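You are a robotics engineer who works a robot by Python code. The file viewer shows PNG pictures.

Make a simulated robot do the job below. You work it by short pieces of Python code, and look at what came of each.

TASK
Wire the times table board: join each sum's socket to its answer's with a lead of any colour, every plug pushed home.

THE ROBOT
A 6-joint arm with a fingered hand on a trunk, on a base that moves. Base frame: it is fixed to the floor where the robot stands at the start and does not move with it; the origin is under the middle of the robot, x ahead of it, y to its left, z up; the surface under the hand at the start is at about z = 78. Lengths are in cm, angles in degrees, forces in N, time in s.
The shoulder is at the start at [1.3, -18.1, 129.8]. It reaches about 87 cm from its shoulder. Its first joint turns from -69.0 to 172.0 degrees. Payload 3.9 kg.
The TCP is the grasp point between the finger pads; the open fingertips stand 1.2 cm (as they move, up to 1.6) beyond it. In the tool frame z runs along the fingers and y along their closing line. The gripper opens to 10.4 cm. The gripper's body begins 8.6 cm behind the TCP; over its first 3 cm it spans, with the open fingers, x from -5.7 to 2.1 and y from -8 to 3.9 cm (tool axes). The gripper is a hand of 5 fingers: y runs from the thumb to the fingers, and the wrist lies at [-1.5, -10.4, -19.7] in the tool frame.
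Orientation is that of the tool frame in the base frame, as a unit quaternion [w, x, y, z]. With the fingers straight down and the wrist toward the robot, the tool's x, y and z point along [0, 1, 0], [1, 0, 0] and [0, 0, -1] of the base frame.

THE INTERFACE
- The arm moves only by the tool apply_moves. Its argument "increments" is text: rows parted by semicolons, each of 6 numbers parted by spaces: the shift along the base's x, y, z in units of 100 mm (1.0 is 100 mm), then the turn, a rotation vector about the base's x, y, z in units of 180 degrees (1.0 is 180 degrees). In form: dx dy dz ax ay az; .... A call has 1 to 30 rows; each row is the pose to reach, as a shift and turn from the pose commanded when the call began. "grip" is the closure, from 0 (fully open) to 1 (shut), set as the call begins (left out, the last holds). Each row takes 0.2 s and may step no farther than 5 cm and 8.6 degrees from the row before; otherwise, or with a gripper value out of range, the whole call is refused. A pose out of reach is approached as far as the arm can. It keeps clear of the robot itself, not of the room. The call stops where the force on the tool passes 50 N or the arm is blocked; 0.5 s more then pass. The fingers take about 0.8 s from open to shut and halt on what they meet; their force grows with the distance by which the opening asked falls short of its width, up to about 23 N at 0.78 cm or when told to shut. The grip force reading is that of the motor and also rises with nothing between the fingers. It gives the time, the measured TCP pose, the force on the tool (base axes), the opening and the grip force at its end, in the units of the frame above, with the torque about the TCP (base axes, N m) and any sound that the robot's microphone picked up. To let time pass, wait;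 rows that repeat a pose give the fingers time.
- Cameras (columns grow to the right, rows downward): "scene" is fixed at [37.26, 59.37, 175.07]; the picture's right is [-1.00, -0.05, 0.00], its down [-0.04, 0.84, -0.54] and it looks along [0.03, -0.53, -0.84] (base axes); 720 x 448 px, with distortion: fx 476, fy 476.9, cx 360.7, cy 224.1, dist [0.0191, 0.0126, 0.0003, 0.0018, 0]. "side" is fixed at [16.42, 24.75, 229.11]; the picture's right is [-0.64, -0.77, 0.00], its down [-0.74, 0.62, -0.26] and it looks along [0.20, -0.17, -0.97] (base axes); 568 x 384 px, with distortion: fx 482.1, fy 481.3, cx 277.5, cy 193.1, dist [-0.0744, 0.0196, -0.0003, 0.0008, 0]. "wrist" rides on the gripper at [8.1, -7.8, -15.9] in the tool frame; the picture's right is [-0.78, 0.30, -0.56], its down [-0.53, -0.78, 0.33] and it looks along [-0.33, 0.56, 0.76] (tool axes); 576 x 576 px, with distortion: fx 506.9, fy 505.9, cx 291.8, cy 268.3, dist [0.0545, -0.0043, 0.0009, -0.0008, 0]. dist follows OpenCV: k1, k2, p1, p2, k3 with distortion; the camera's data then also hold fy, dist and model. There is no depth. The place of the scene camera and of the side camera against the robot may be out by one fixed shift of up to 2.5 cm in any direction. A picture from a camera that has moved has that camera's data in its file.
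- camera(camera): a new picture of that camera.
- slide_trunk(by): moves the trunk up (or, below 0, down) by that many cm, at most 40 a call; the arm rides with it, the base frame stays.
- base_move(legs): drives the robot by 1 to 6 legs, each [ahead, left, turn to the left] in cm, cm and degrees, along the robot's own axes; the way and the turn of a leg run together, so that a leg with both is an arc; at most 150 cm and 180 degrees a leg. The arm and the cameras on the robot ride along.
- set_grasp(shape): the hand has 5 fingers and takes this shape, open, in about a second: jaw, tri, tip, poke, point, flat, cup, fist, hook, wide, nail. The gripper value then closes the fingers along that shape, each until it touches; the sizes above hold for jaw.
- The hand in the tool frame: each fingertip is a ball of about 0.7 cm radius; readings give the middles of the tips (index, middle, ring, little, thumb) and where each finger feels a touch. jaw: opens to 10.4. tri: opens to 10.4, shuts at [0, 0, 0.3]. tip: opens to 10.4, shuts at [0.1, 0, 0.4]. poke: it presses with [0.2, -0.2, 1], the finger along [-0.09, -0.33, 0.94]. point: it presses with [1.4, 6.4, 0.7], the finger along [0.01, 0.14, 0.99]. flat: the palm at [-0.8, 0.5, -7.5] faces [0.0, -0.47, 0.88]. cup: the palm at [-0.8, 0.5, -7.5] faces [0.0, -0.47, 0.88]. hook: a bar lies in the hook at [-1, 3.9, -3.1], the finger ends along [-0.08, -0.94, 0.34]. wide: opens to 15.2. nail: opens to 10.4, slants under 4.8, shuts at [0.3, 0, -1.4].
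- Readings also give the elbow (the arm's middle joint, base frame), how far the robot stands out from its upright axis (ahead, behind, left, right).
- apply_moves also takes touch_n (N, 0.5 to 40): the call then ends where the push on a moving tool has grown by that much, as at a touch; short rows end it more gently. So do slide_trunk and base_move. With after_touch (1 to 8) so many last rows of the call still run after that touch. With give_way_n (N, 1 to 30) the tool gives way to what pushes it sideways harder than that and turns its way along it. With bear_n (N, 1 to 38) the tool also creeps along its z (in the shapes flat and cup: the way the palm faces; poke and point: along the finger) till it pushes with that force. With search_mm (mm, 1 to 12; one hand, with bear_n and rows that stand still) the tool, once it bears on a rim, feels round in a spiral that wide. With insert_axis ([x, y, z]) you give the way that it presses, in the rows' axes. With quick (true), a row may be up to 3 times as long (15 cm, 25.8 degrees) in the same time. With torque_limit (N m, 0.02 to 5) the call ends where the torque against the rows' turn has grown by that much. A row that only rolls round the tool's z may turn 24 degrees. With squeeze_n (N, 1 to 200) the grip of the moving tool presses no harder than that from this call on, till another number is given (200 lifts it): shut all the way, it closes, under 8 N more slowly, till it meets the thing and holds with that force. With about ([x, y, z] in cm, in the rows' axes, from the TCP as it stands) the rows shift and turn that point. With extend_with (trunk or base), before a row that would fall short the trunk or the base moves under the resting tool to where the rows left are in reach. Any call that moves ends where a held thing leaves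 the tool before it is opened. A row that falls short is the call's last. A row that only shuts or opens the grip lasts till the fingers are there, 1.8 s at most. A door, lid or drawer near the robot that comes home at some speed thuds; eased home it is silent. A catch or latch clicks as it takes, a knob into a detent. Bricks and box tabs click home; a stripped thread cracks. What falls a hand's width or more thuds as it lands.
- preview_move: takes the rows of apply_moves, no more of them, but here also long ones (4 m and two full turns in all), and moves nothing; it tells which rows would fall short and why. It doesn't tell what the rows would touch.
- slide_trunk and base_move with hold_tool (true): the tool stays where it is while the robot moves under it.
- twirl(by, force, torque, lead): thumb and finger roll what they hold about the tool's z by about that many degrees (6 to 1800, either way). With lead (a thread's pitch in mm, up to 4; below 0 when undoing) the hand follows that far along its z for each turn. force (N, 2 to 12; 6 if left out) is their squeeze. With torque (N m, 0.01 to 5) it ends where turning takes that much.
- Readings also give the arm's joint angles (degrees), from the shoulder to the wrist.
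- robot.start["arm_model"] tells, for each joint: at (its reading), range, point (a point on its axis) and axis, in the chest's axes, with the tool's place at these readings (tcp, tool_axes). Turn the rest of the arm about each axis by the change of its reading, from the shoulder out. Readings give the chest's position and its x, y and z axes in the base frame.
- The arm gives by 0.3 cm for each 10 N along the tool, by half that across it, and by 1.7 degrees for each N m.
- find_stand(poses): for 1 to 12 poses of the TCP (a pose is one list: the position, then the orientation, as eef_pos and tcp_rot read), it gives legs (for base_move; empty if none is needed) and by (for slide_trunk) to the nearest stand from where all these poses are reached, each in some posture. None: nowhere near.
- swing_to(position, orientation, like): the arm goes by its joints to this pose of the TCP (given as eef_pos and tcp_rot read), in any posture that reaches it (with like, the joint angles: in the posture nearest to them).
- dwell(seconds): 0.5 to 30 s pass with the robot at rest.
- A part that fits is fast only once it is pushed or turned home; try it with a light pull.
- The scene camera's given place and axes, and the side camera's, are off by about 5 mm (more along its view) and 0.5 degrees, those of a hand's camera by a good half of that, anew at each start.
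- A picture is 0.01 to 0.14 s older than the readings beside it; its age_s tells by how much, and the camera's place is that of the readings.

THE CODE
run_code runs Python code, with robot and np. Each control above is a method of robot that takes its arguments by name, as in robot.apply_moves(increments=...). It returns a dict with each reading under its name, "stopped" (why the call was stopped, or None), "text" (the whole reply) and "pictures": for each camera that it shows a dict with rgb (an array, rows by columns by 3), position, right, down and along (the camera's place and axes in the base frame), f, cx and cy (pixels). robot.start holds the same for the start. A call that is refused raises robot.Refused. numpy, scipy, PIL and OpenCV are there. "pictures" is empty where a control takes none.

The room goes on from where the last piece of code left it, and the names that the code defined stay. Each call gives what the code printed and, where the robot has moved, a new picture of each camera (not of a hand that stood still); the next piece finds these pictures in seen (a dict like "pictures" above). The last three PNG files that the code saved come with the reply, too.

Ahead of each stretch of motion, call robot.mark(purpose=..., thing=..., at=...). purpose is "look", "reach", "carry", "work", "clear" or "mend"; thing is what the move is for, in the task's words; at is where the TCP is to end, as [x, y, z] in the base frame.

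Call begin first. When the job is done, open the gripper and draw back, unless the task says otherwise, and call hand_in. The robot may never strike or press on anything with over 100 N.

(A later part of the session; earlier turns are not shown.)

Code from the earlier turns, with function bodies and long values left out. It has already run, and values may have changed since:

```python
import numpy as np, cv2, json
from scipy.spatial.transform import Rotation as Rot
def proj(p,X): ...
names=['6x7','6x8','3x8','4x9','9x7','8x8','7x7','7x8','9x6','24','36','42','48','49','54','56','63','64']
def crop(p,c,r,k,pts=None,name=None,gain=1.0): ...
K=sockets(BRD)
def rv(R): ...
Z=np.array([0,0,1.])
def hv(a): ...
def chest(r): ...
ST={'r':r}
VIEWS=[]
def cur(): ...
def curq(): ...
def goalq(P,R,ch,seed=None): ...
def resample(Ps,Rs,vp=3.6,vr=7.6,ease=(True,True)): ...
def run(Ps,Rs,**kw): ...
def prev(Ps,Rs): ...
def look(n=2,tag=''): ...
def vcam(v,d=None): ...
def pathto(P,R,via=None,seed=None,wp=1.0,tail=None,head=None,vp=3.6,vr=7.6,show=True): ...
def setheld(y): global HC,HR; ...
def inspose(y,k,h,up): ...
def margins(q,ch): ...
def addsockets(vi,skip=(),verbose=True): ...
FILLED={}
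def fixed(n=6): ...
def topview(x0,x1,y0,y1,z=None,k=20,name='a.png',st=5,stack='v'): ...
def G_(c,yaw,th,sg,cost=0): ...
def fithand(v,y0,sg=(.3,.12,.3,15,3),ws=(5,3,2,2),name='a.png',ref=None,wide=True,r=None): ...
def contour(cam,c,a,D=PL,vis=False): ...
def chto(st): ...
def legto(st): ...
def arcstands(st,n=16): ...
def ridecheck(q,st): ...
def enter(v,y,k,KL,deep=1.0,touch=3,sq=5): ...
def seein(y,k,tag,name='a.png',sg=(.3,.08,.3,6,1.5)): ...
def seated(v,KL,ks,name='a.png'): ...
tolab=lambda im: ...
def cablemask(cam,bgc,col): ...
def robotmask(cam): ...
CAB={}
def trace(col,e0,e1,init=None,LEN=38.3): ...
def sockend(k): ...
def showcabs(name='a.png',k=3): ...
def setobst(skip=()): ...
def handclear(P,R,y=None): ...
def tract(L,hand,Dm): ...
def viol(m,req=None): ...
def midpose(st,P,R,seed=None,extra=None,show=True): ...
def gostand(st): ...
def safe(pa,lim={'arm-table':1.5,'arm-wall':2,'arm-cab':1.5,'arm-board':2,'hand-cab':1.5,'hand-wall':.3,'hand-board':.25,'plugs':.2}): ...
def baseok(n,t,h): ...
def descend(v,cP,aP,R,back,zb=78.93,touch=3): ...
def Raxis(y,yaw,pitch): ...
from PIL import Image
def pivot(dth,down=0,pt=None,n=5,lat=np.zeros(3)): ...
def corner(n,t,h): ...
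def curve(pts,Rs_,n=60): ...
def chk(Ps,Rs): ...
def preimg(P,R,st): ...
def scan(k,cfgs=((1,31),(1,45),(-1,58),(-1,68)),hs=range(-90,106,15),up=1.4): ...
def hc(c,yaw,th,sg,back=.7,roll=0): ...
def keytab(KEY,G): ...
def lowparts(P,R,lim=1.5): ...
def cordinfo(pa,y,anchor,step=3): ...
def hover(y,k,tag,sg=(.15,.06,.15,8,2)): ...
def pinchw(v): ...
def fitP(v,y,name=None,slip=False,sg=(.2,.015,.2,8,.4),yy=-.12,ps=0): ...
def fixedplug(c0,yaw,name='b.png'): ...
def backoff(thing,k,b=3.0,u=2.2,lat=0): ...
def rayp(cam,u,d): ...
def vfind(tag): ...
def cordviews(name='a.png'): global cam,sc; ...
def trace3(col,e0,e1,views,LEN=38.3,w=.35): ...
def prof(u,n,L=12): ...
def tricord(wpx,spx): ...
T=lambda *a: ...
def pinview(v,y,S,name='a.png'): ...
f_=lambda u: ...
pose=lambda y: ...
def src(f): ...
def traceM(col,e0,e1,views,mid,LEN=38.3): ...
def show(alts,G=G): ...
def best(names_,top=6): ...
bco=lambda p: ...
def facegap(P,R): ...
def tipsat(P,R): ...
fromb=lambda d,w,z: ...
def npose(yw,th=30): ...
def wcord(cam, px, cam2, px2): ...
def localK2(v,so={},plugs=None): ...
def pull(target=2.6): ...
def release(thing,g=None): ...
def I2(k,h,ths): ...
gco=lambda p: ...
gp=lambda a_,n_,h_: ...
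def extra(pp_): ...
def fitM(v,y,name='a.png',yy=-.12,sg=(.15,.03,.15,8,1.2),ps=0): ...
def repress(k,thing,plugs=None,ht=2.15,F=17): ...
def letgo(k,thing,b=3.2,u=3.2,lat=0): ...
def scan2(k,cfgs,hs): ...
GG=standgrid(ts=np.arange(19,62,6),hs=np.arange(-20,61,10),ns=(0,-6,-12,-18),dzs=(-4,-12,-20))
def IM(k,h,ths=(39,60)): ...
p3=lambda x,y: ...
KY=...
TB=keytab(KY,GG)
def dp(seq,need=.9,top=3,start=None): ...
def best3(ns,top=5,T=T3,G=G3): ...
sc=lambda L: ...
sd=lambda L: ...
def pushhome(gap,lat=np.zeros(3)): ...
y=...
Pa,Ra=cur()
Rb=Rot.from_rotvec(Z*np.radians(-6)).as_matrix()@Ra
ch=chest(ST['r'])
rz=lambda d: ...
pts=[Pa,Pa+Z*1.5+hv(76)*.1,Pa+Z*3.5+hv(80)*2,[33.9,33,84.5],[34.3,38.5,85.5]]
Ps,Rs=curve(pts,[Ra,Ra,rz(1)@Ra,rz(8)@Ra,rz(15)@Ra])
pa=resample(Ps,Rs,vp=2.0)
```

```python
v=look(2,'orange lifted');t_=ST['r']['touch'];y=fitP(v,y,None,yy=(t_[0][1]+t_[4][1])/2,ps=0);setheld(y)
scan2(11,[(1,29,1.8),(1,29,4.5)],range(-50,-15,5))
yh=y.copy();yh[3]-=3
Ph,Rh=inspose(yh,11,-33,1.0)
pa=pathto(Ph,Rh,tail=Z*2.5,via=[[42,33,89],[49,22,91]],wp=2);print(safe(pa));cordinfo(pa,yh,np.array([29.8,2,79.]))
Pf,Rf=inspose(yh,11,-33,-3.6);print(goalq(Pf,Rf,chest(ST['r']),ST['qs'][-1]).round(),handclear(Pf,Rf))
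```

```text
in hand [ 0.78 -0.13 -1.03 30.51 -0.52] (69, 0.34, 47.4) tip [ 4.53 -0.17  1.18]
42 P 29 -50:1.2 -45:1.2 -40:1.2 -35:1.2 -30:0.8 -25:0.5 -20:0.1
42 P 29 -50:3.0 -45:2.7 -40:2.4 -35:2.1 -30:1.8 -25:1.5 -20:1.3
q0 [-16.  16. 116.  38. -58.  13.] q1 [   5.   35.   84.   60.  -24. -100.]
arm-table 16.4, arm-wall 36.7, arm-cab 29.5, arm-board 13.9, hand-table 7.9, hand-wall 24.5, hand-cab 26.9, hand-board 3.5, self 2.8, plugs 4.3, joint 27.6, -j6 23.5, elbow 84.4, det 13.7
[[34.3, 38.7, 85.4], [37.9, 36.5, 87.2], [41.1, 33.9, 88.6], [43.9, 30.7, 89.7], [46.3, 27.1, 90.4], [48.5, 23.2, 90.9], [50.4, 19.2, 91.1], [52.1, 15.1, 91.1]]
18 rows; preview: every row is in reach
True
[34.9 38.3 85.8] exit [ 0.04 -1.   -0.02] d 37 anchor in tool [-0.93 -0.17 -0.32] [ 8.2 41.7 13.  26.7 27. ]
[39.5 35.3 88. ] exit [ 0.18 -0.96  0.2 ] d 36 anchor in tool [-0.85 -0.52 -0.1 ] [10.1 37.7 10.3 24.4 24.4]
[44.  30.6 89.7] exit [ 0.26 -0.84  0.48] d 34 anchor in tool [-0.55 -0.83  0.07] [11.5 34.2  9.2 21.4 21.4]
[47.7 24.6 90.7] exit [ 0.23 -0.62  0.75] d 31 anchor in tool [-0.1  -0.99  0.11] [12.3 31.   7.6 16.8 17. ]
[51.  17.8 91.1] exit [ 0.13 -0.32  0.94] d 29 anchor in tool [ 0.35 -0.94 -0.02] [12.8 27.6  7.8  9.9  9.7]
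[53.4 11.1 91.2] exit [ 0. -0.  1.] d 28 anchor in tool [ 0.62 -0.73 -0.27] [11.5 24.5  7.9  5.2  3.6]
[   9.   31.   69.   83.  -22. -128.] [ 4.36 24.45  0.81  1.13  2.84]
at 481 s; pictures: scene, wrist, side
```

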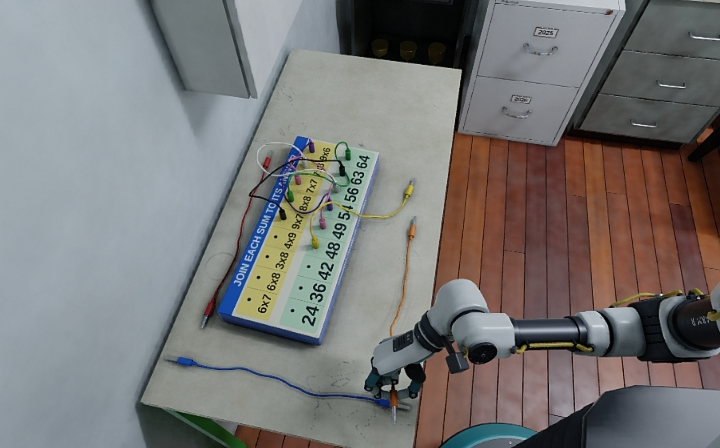

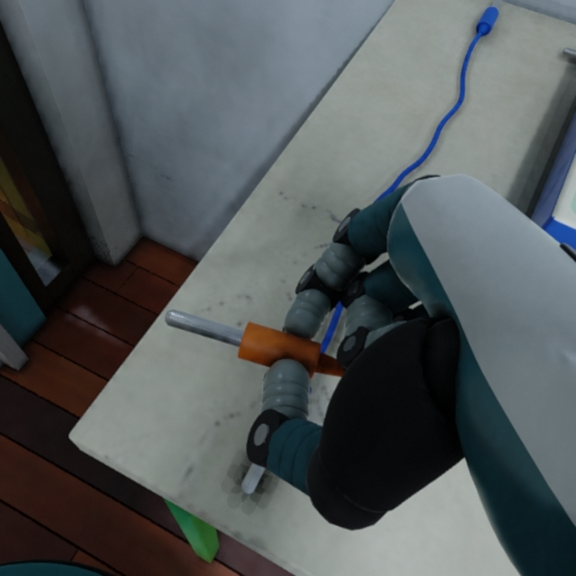

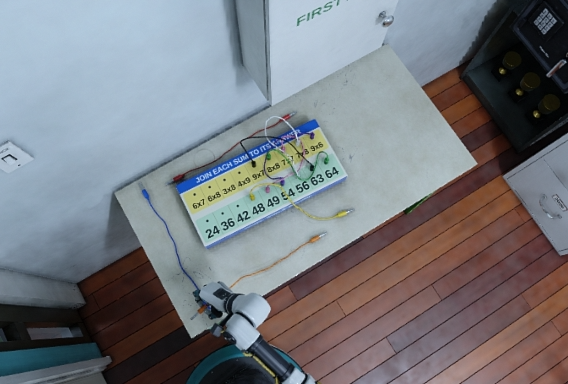

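```python
def hoverP(k,y,tag='hover'):
    v=look(3,tag+' '+names[k]);t_=ST['r']['touch'];ym=(t_[0][1]+t_[4][1])/2;f_=ST['r']['fingertips'];yf=(f_[0][1]+f_[4][1])/2;print('touch',t_[0],t_[4],'mid %.2f tipsmid %.2f'%(ym,yf))
    y=fitP(v,y,'b.png',slip=True,yy=(ym+yf+.09)/2,ps=-.4);so=addsockets(len(VIEWS)-1);KL=localK2(v,so);pinview(v,y,KL[k]);setheld(y);return v,y,KL
Ph,Rh=inspose(yh,11,-33,.8)
pa=pathto(Ph,Rh,tail=Z*2.5,via=[[42,33,89],[49,22,91]],wp=2,show=False)
if safe(pa):
    robot.mark(purpose='carry',thing='orange plug to the 42 socket',at=Ph.round(1).tolist())
    rr=run(*pa);v,y,KL=hoverP(11,y)
```

```text
18 rows; preview: every row is in reach
t 485.6 stop None P [53.55, 11.03, 88.51] F [0.3, 0.1, 0.2] T [0.01, 0.02, 0.01] w 0.84 4.9 q [   5.   33.   81.   62.  -22. -105.]
    touch : [[0.3, 0.53, -1.24], None, None, None, [0.15, -0.76, -1.37]]
    joints allow a turn about the tool's z of : [20.0, -130.0]
    stops so far : 1
touch [0.3, 0.53, -1.24] [0.15, -0.76, -1.37] mid -0.11 tipsmid -0.26
in hand [ 0.78 -0.15 -1.06 28.49 -0.85] (72, 0.25, 52.4) tip [ 4.6  -0.22  1.02]
socket px off {0: [-3.5, 0.9], 1: [-3.4, 0.3], 3: [-4.0, 1.5], 9: [-3.9, 0.4], 10: [-4.0, 0.8], 11: [-4.7, 1.3]}
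9x7 [-3.5  1.9] (41, 0.24, 36.9); 48 [-4.1  1.1] (41, 0.27, 33.4); 
corr [-0.02 -0.03 -0.07 -0.07  0.17 -0.13] res [[0.2, -0.3], [0.1, 0.4], [0.4, -0.3], [-0.1, 0.2], [-0.1, -0.1], [0.4, -0.3], [-0.1, -0.2], [-0.4, 0.5]]
tip-S [ 0.11 -0.05  0.99] [ 0.01 -0.02 -1.  ]
at 486 s; pictures: scene, wrist, side, b.png, a.png
```

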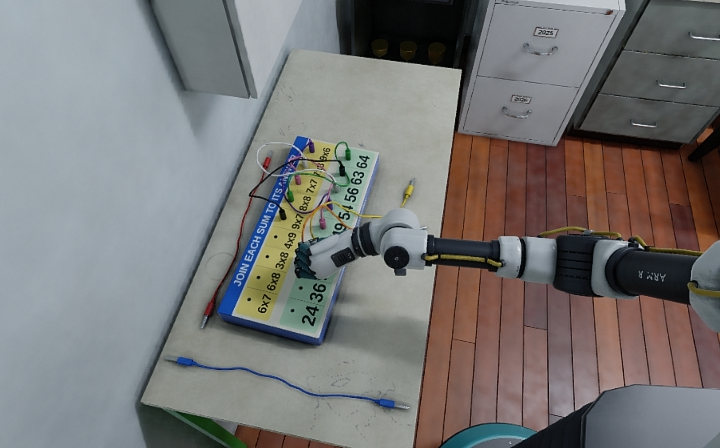

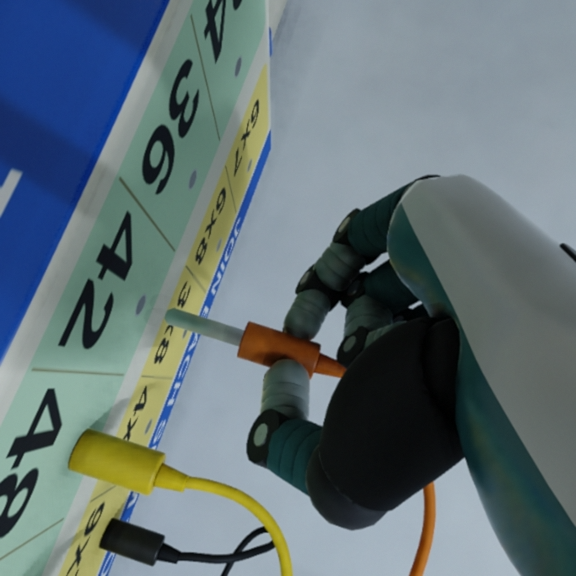

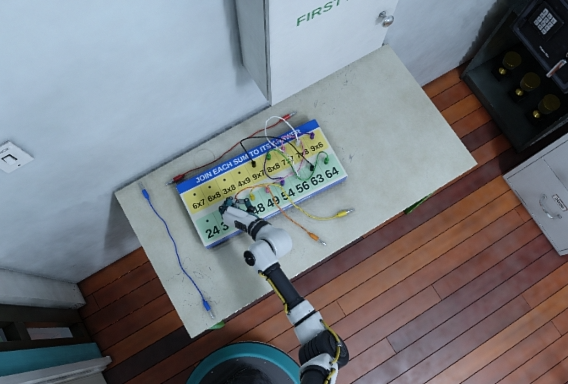

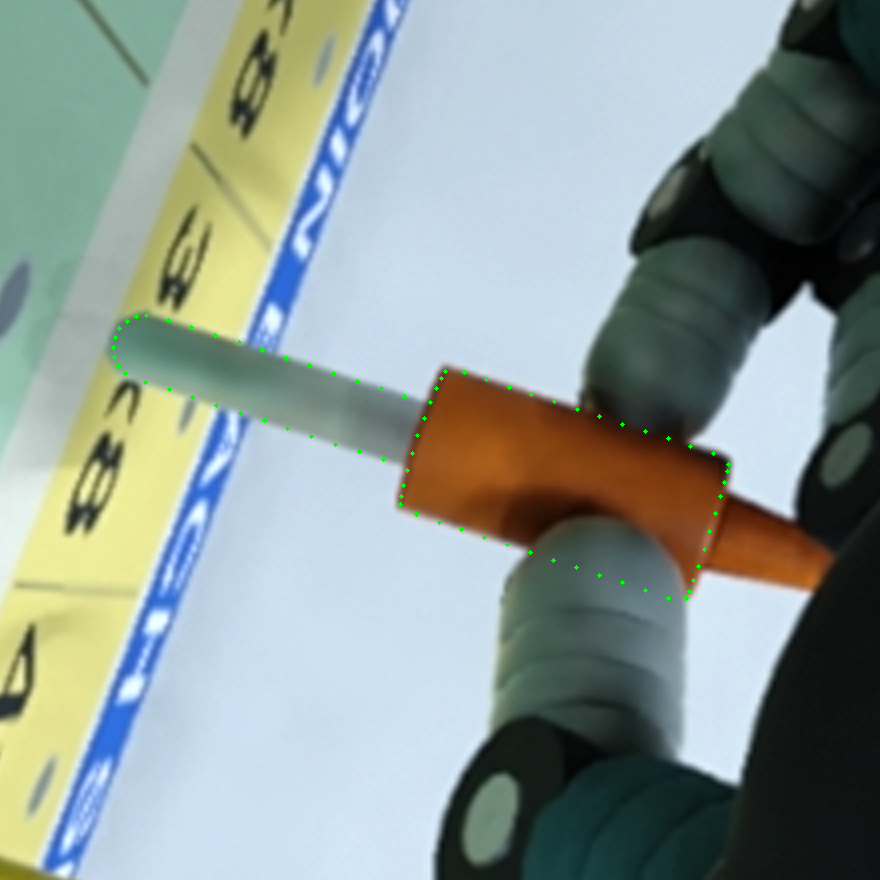

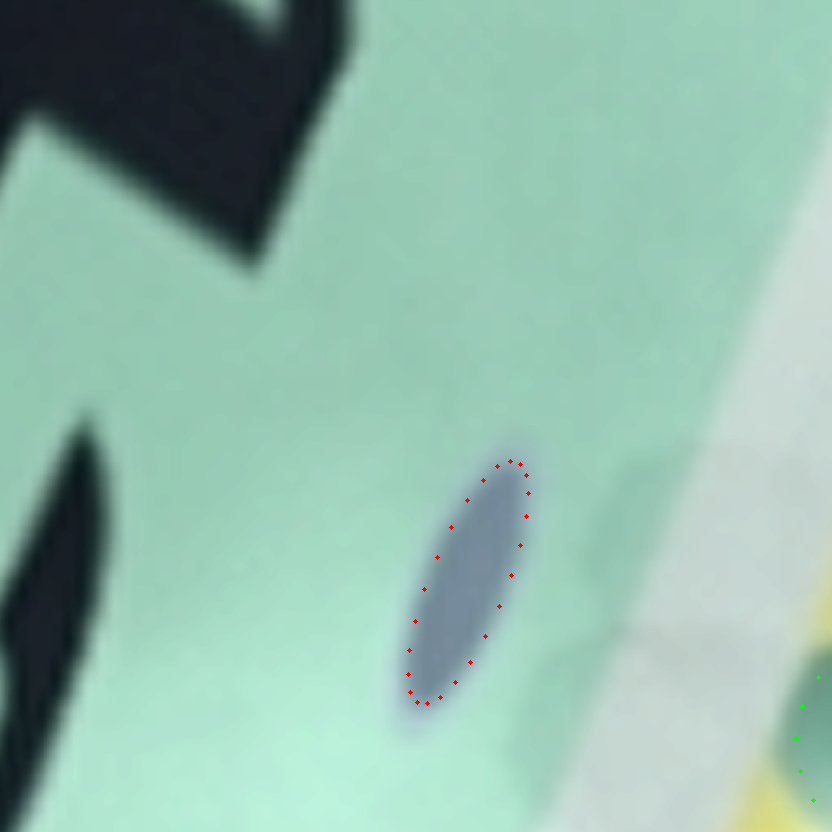

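```python
rr=enter(v,y,11,KL,deep=1.0)
v=look(3,'in 42');cam=vcam(v);o,_=crop(cam,proj(cam,K[11]+Z*2),110,4,gain=1.5);Image.fromarray(o).save('a.png')
```

```text
t 488.5 stop None P [53.38, 11.11, 86.46] F [-0.5, 1.1, 0.8] T [0.02, 0.04, 0.0] w 0.82 5.0 q [   7.   32.   77.   68.  -22. -112.]
    touch : [[0.42, 0.49, -1.03], None, None, None, [0.27, -0.81, -1.31]]
    joints allow a turn about the tool's z of : [10.0, -140.0]
    stops so far : 1
below touch pose [ 0.04 -0.14  1.07]
at 488 s; pictures: scene, wrist, side, a.png
```

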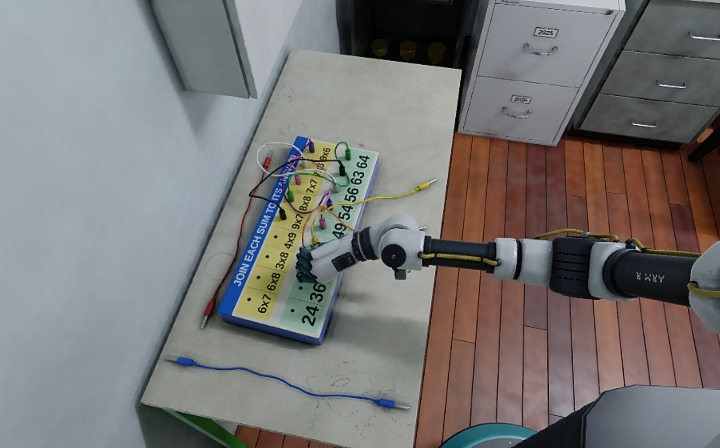

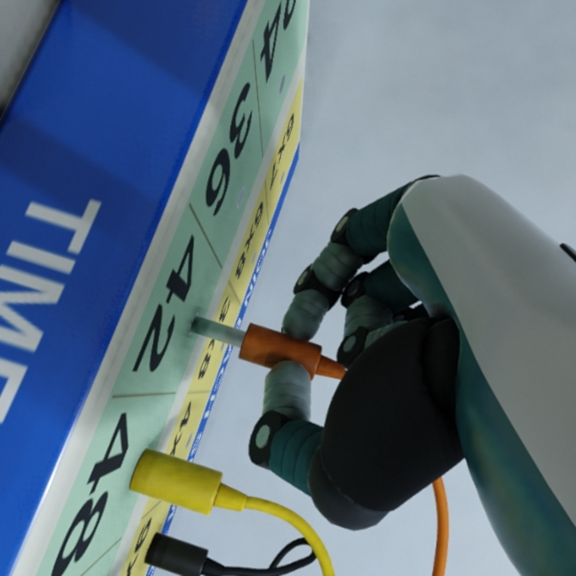

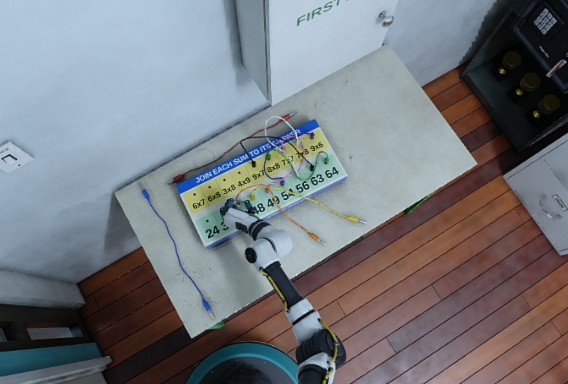

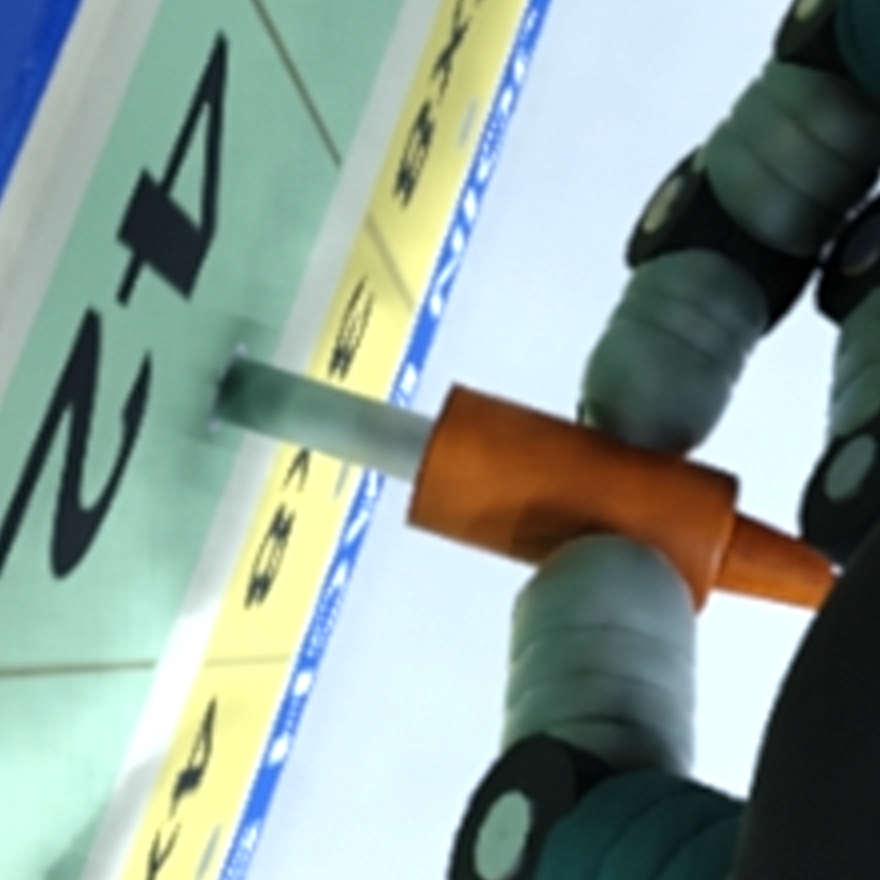

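```python
fixed();topview(15,70,-30,25,k=17,stack='h',name='c.png');showcabs('a.png')
print(fixedplug([26,-13,78.8],-155));print(fixedplug([28,0,78.8],-155))
```

```text
scene [ 25.61 -13.13  78.78] -138.1 (38, 0.39, 25.7)
side [ 25.53 -13.41  78.78] -132.4 (49, 0.56, 26.8)
[(array([ 25.61, -13.13,  78.78]), np.float64(-138.0879089218805)), (array([ 25.53, -13.41,  78.78]), np.float64(-132.39971423268645))]
scene [28.    0.   78.78] -155.0 (1, 9, 0)
side [28.57 -0.2  78.78] -152.3 (32, 0.54, 18.8)
[(array([28.  ,  0.  , 78.78]), np.float64(-155.0)), (array([28.57, -0.2 , 78.78]), np.float64(-152.25083077743525))]
at 488 s; pictures: c.png, a.png
```

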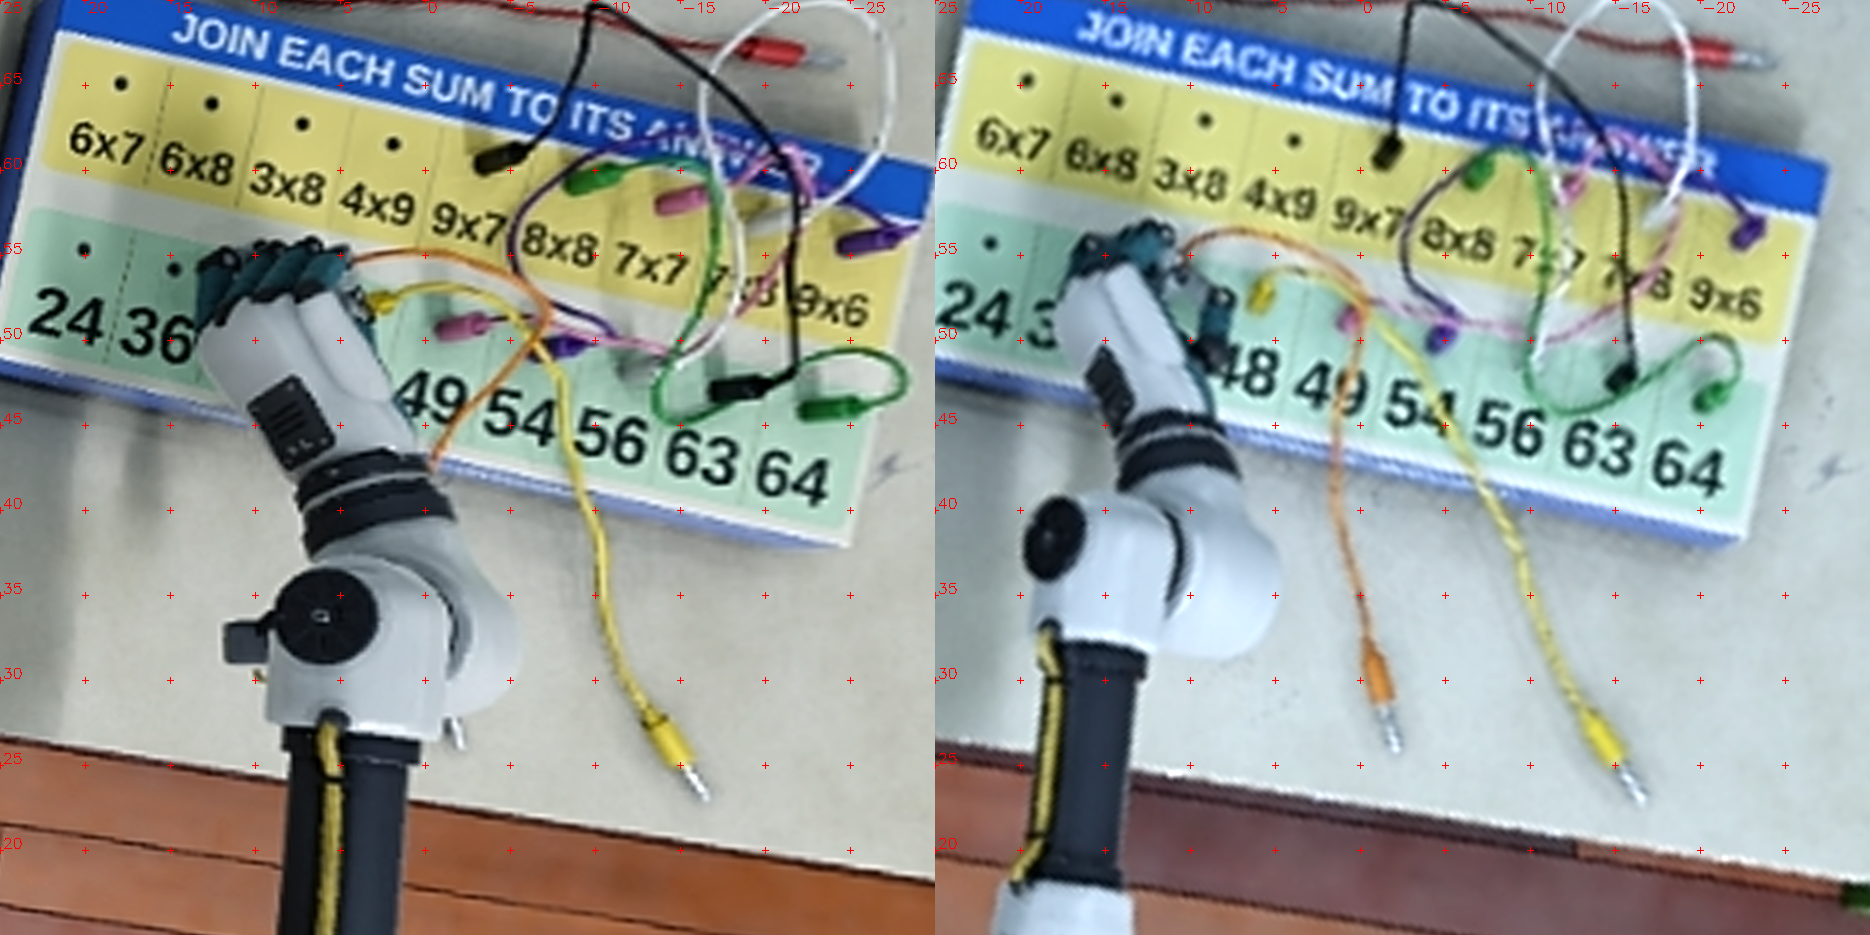

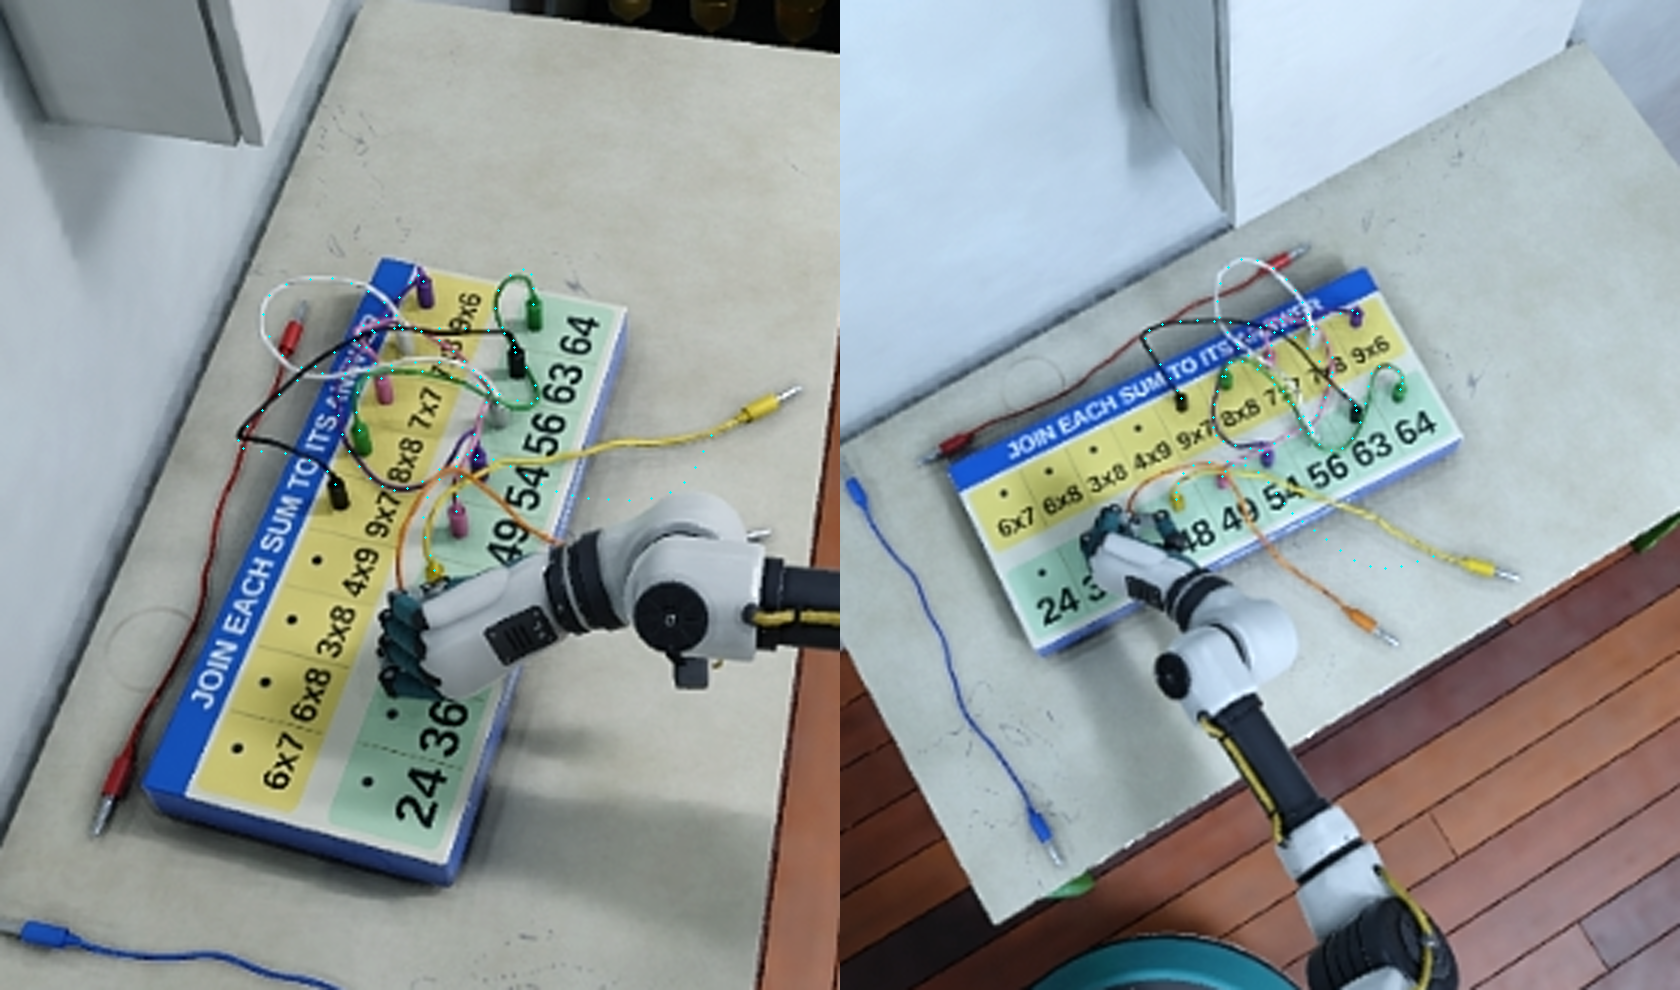

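```python
ok=pushhome(2.0)
v=look(3,'pressed 42');cam=vcam(v);o,_=crop(cam,proj(cam,K[11]+Z*1.5),80,5,gain=1.5);Image.fromarray(o).save('a.png')
```

```text
t 491.8 stop None P [53.31, 10.99, 84.48] F [-2.4, 2.1, 11.5] T [0.04, 0.07, 0.0] w 0.63 20.1 q [   9.   31.   72.   78.  -21. -122.]
    touch : [[0.31, 0.43, -1.14], None, None, None, [0.17, -0.76, -1.25]]
    joints allow a turn about the tool's z of : [10.0, -230.0]
    stops so far : 1
t 492.7 stop None P [53.45, 11.08, 84.29] F [-3.3, 1.1, 15.0] T [0.07, 0.1, 0.01] w 0.63 20.0 q [   9.   31.   71.   78.  -21. -123.]
    touch : [[0.4, 0.5, -1.07], None, None, None, [0.28, -0.73, -1.24]]
    joints allow a turn about the tool's z of : [10.0, -230.0]
    heard : snap
    stops so far : 1
pushed 2.17 heard [None, 'snap'] tips z [84.54 84.86]
at 493 s; pictures: scene, wrist, side, a.png
```

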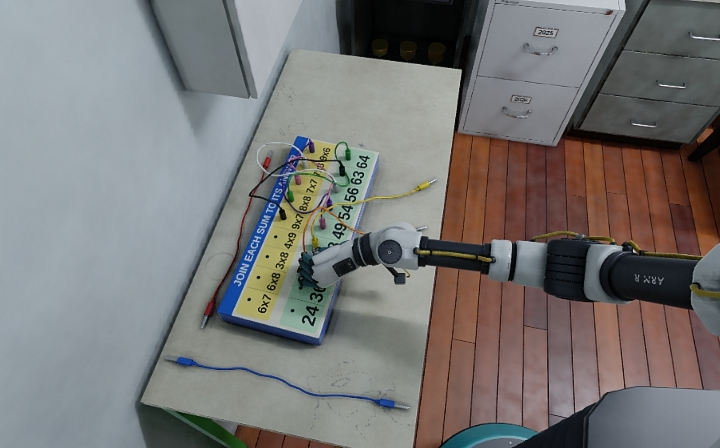

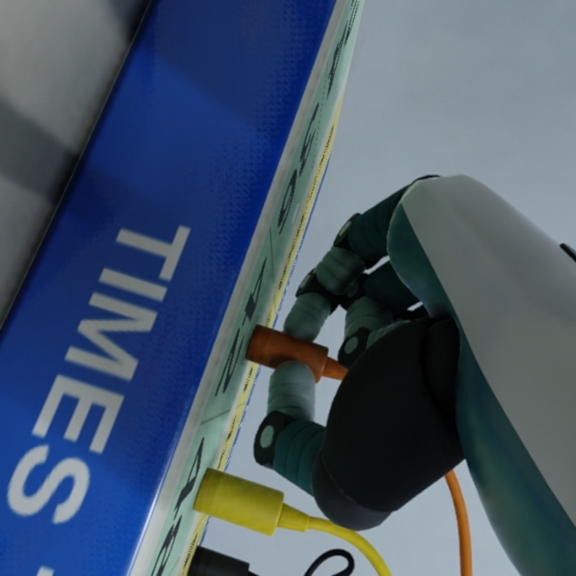

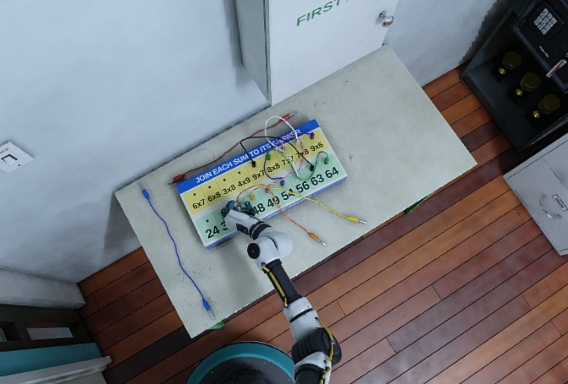

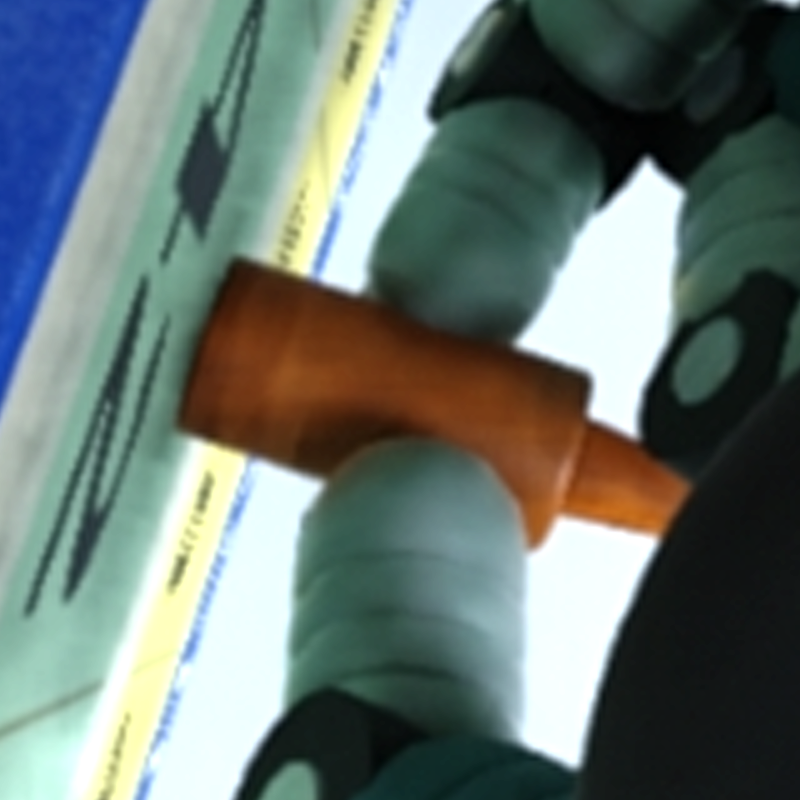

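```python
FILLED[11]='orange';setheld(None)
v=letgo(11,'orange plug in 42',b=3.2,u=3.0)
fixed();topview(15,85,-30,50,k=12,stack='h',name='c.png')
yR=fixedplug([26.5,-14.5,78.8],-145);oR=fixedplug([30,-1,78.8],-162)
```

```text
t 493.5 stop None P [53.44, 10.9, 83.98] F [0.0, 0.4, -0.8] T [-0.01, 0.0, -0.02] w 2.51 0.1 q [   9.   31.   71.   77.  -22. -122.]
    joints allow a turn about the tool's z of : [10.0, -210.0]
    stops so far : 1
t 494.8 stop None P [50.76, 12.74, 87.02] F [0.9, 0.1, 0.2] T [-0.02, 0.01, -0.02] w 2.44 0.1 q [  -1.   32.   86.   58.  -20. -100.]
    joints allow a turn about the tool's z of : [20.0, -130.0]
    stops so far : 1
socket px off {9: [-0.6, 2.7], 10: [0.2, 1.6]}
48 [1.3 1.4] (41, 0.28, 33.4); 
corr [ 0.09 -0.05  0.02 -0.14  0.   -0.05] res [[0.4, -0.4], [-0.1, 0.4], [-0.3, -0.1]]
42 gap [ 0.01 -0.   -0.01] (41, 0.5, 31.4)
scene [ 26.37 -14.34  78.78] -146.4 (81, 0.22, 68.1)
side [ 26.43 -14.34  78.78] -146.3 (70, 0.26, 55.7)
scene [30.   -1.   78.78] -162.0 (0, 9, 0)
side [29.99 -0.99 78.78] -165.9 (77, 0.28, 63.7)
at 495 s; pictures: scene, wrist, side, a.png, c.png
```

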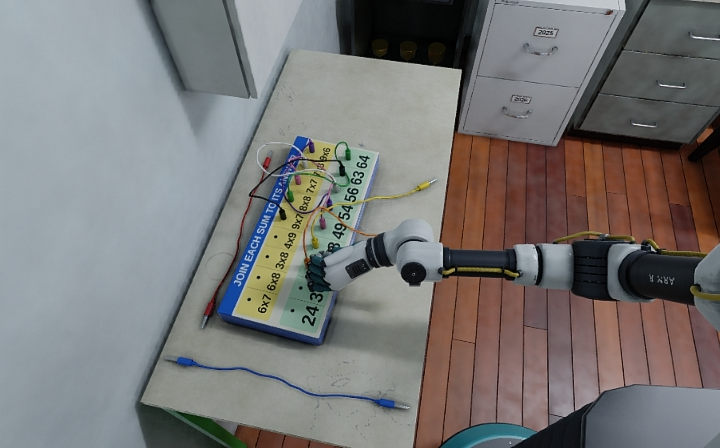

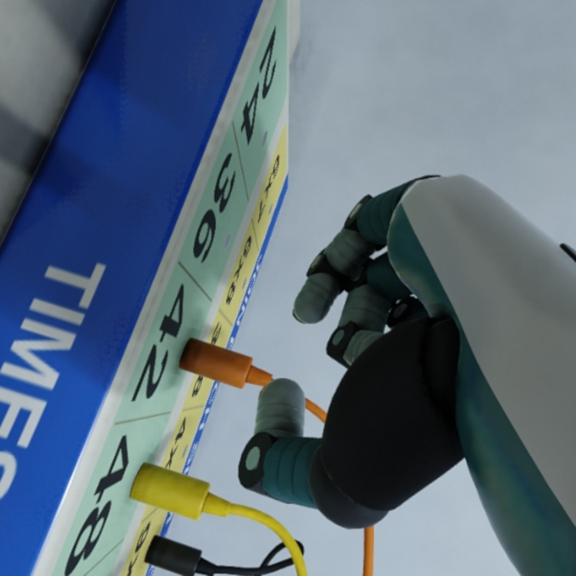

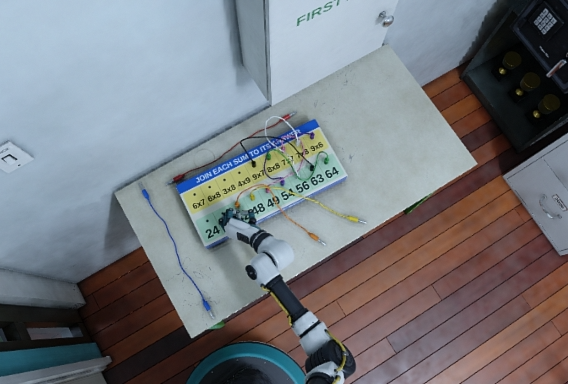

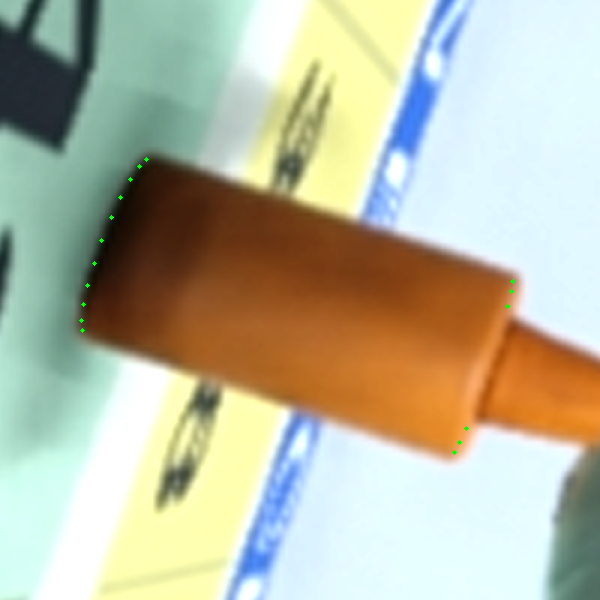

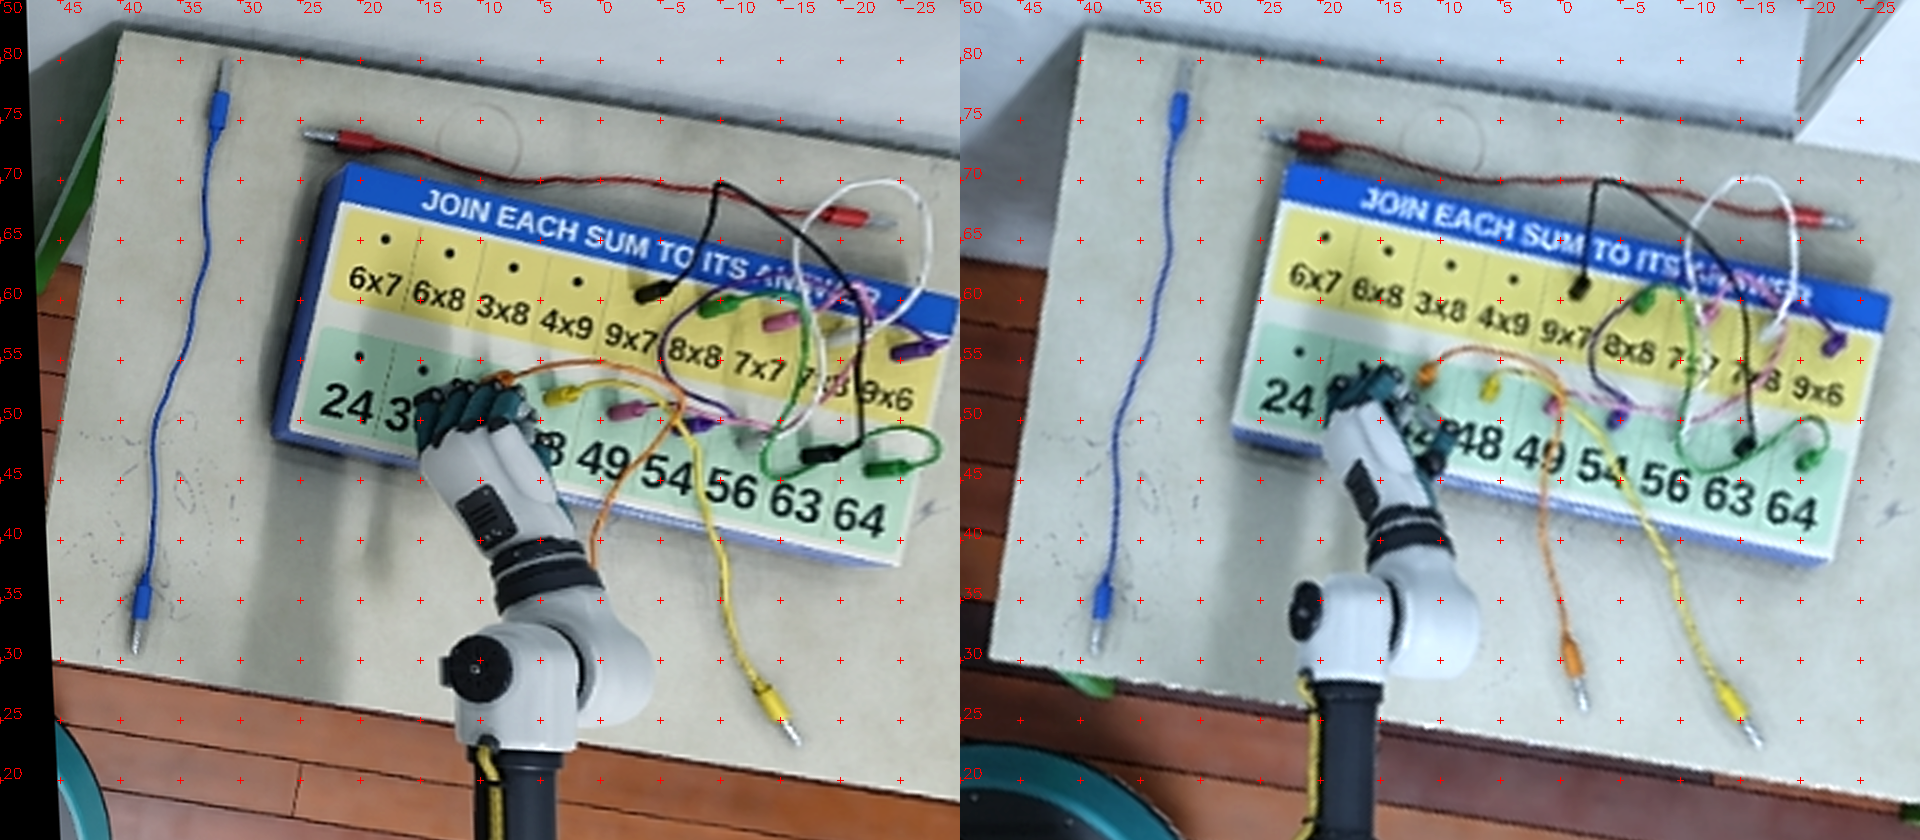

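```python
cyR=np.array([26.4,-14.34,78.78]);wyR=-146.3;coR=np.array([29.99,-.99,78.78]);woR=-165.9
trace('yellow',sockend(12),(cyR-hv(wyR)*1.35,-hv(wyR)));trace('orange',sockend(11),(coR-hv(woR)*1.35,-hv(woR)));showcabs('a.png');setobst()
print(CAB['yellow'][::4].round(1).tolist());print(CAB['orange'][::4].round(1).tolist())
print(fixedplug([75.9,31.7,78.8],-8),fixedplug([34.9,38.1,78.8],172))
for th in(42,35,30):print('yR',th,hc(cyR,wyR,th,-1).round(1),'oR',hc(coR,woR,th,-1).round(1))
KY['yR']=[G_(cyR,wyR,40,-1)];KY['oR']=[G_(coR,woR,34,-1)]
TB.update(keytab({n:KY[n] for n in('yR','oR','49','36','bfM','bfP','bn172M','bn135P')},GG))
dp(['bfM','49','bn135P','36']);dp(['bn172M','49','bfP','36'])
for n in('yR','oR'):print(n,[(GG[j].round().astype(int).tolist(),round(TB[n][j],1)) for j in np.argsort(-TB[n])[:8]])
dp(['bfM','49','bn135P','36','rpin','rL','24','rR','38','yR','68','oR','67'])
```

```text
yellow cost 10 top [50.2  2.3 90.1]
orange cost 18 top [51.7  5.8 93.1]
[[51.2, 6.6, 85.8], [51.3, 5.4, 88.7], [50.6, 3.0, 90.1], [48.4, 0.4, 89.5], [45.9, -1.9, 87.7], [43.9, -3.7, 85.5], [41.9, -5.6, 83.6], [39.4, -7.6, 82.0], [36.6, -9.1, 80.3], [33.7, -10.3, 78.9], [30.6, -11.8, 78.6], [27.5, -13.6, 78.8]]
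[[52.3, 11.6, 85.8], [52.5, 11.1, 89.3], [52.5, 9.1, 92.0], [51.7, 5.8, 93.1], [50.2, 2.9, 92.3], [48.3, 1.7, 89.8], [46.1, 1.8, 86.9], [43.9, 2.2, 84.2], [41.3, 2.0, 81.7], [38.3, 1.1, 79.9], [34.8, 0.2, 79.0], [31.3, -0.7, 78.8]]
scene [75.76 31.77 78.78] -9.4 (77, 0.24, 66.3)
side [75.6  31.82 78.78] -8.2 (79, 0.33, 60.6)
scene [34.89 38.18 78.78] 171.9 (76, 0.25, 65.7)
side [34.88 38.17 78.78] 171.3 (72, 0.25, 61.0)
[(array([75.76, 31.77, 78.78]), np.float64(-9.39457345205002)), (array([75.6 , 31.82, 78.78]), np.float64(-8.230358355113985))] [(array([34.89, 38.18, 78.78]), np.float64(171.9305083463138)), (array([34.88, 38.17, 78.78]), np.float64(171.3362304963845))]
yR 42 [ 0.2 38.9  4.6 11.1  2. ] oR [ 0.2 31.7  0.1  4.6  2. ]
yR 35 [ 0.2 39.6  5.7 12.   2.2] oR [ 0.2 32.5  2.1  5.7  2.2]
yR 30 [ 0.2 40.2  6.1 12.7  2.2] oR [ 0.2 33.2  3.6  6.8  2.2]
cost 9.6

   [-6, 49, 0, -20]: bfM 1.5, 49 1.1, bn135P 1.6, 36 1.6, 
cost 22.1

   [-18, 61, 60, 4]: bn172M 1.8, 
   [-12, 55, 50, 4]: 49 1.2, 
   [-12, 55, 50, -12]: bfP 3.0, 
   [-12, 49, 10, -12]: 36 1.8, 
yR [([-18, 31, 30, 4], np.float64(2.9)), ([-12, 37, 20, 4], np.float64(2.7)), ([-12, 43, 20, 4], np.float64(2.7)), ([-12, 31, 20, 4], np.float64(2.7)), ([-8, 31, 20, 4], np.float64(2.6)), ([-6, 49, 10, 4], np.float64(2.6)), ([-6, 43, 10, 4], np.float64(2.6)), ([-18, 37, 20, 4], np.float64(2.6))]
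oR [([-6, 55, 10, 4], np.float64(3.2)), ([-6, 61, 10, 4], np.float64(3.1)), ([-18, 55, 20, 4], np.float64(3.1)), ([-18, 49, 20, 4], np.float64(3.1)), ([-12, 55, 10, 4], np.float64(3.1)), ([-12, 55, 20, 4], np.float64(3.0)), ([-12, 61, 10, 4], np.float64(3.0)), ([-6, 61, 0, 4], np.float64(2.9))]
cost 21.1

   [-6, 43, 20, -4]: bfM 1.5, 49 1.4, bn135P 1.8, 36 1.1, rpin 2.4, rL 1.4, 24 1.3, 
   [-6, 55, 20, -4]: rR 1.9, 38 1.8, 
   [-6, 55, 20, 4]: yR 1.8, 68 1.2, oR 2.1, 67 1.1,
at 495 s; pictures: a.png
```

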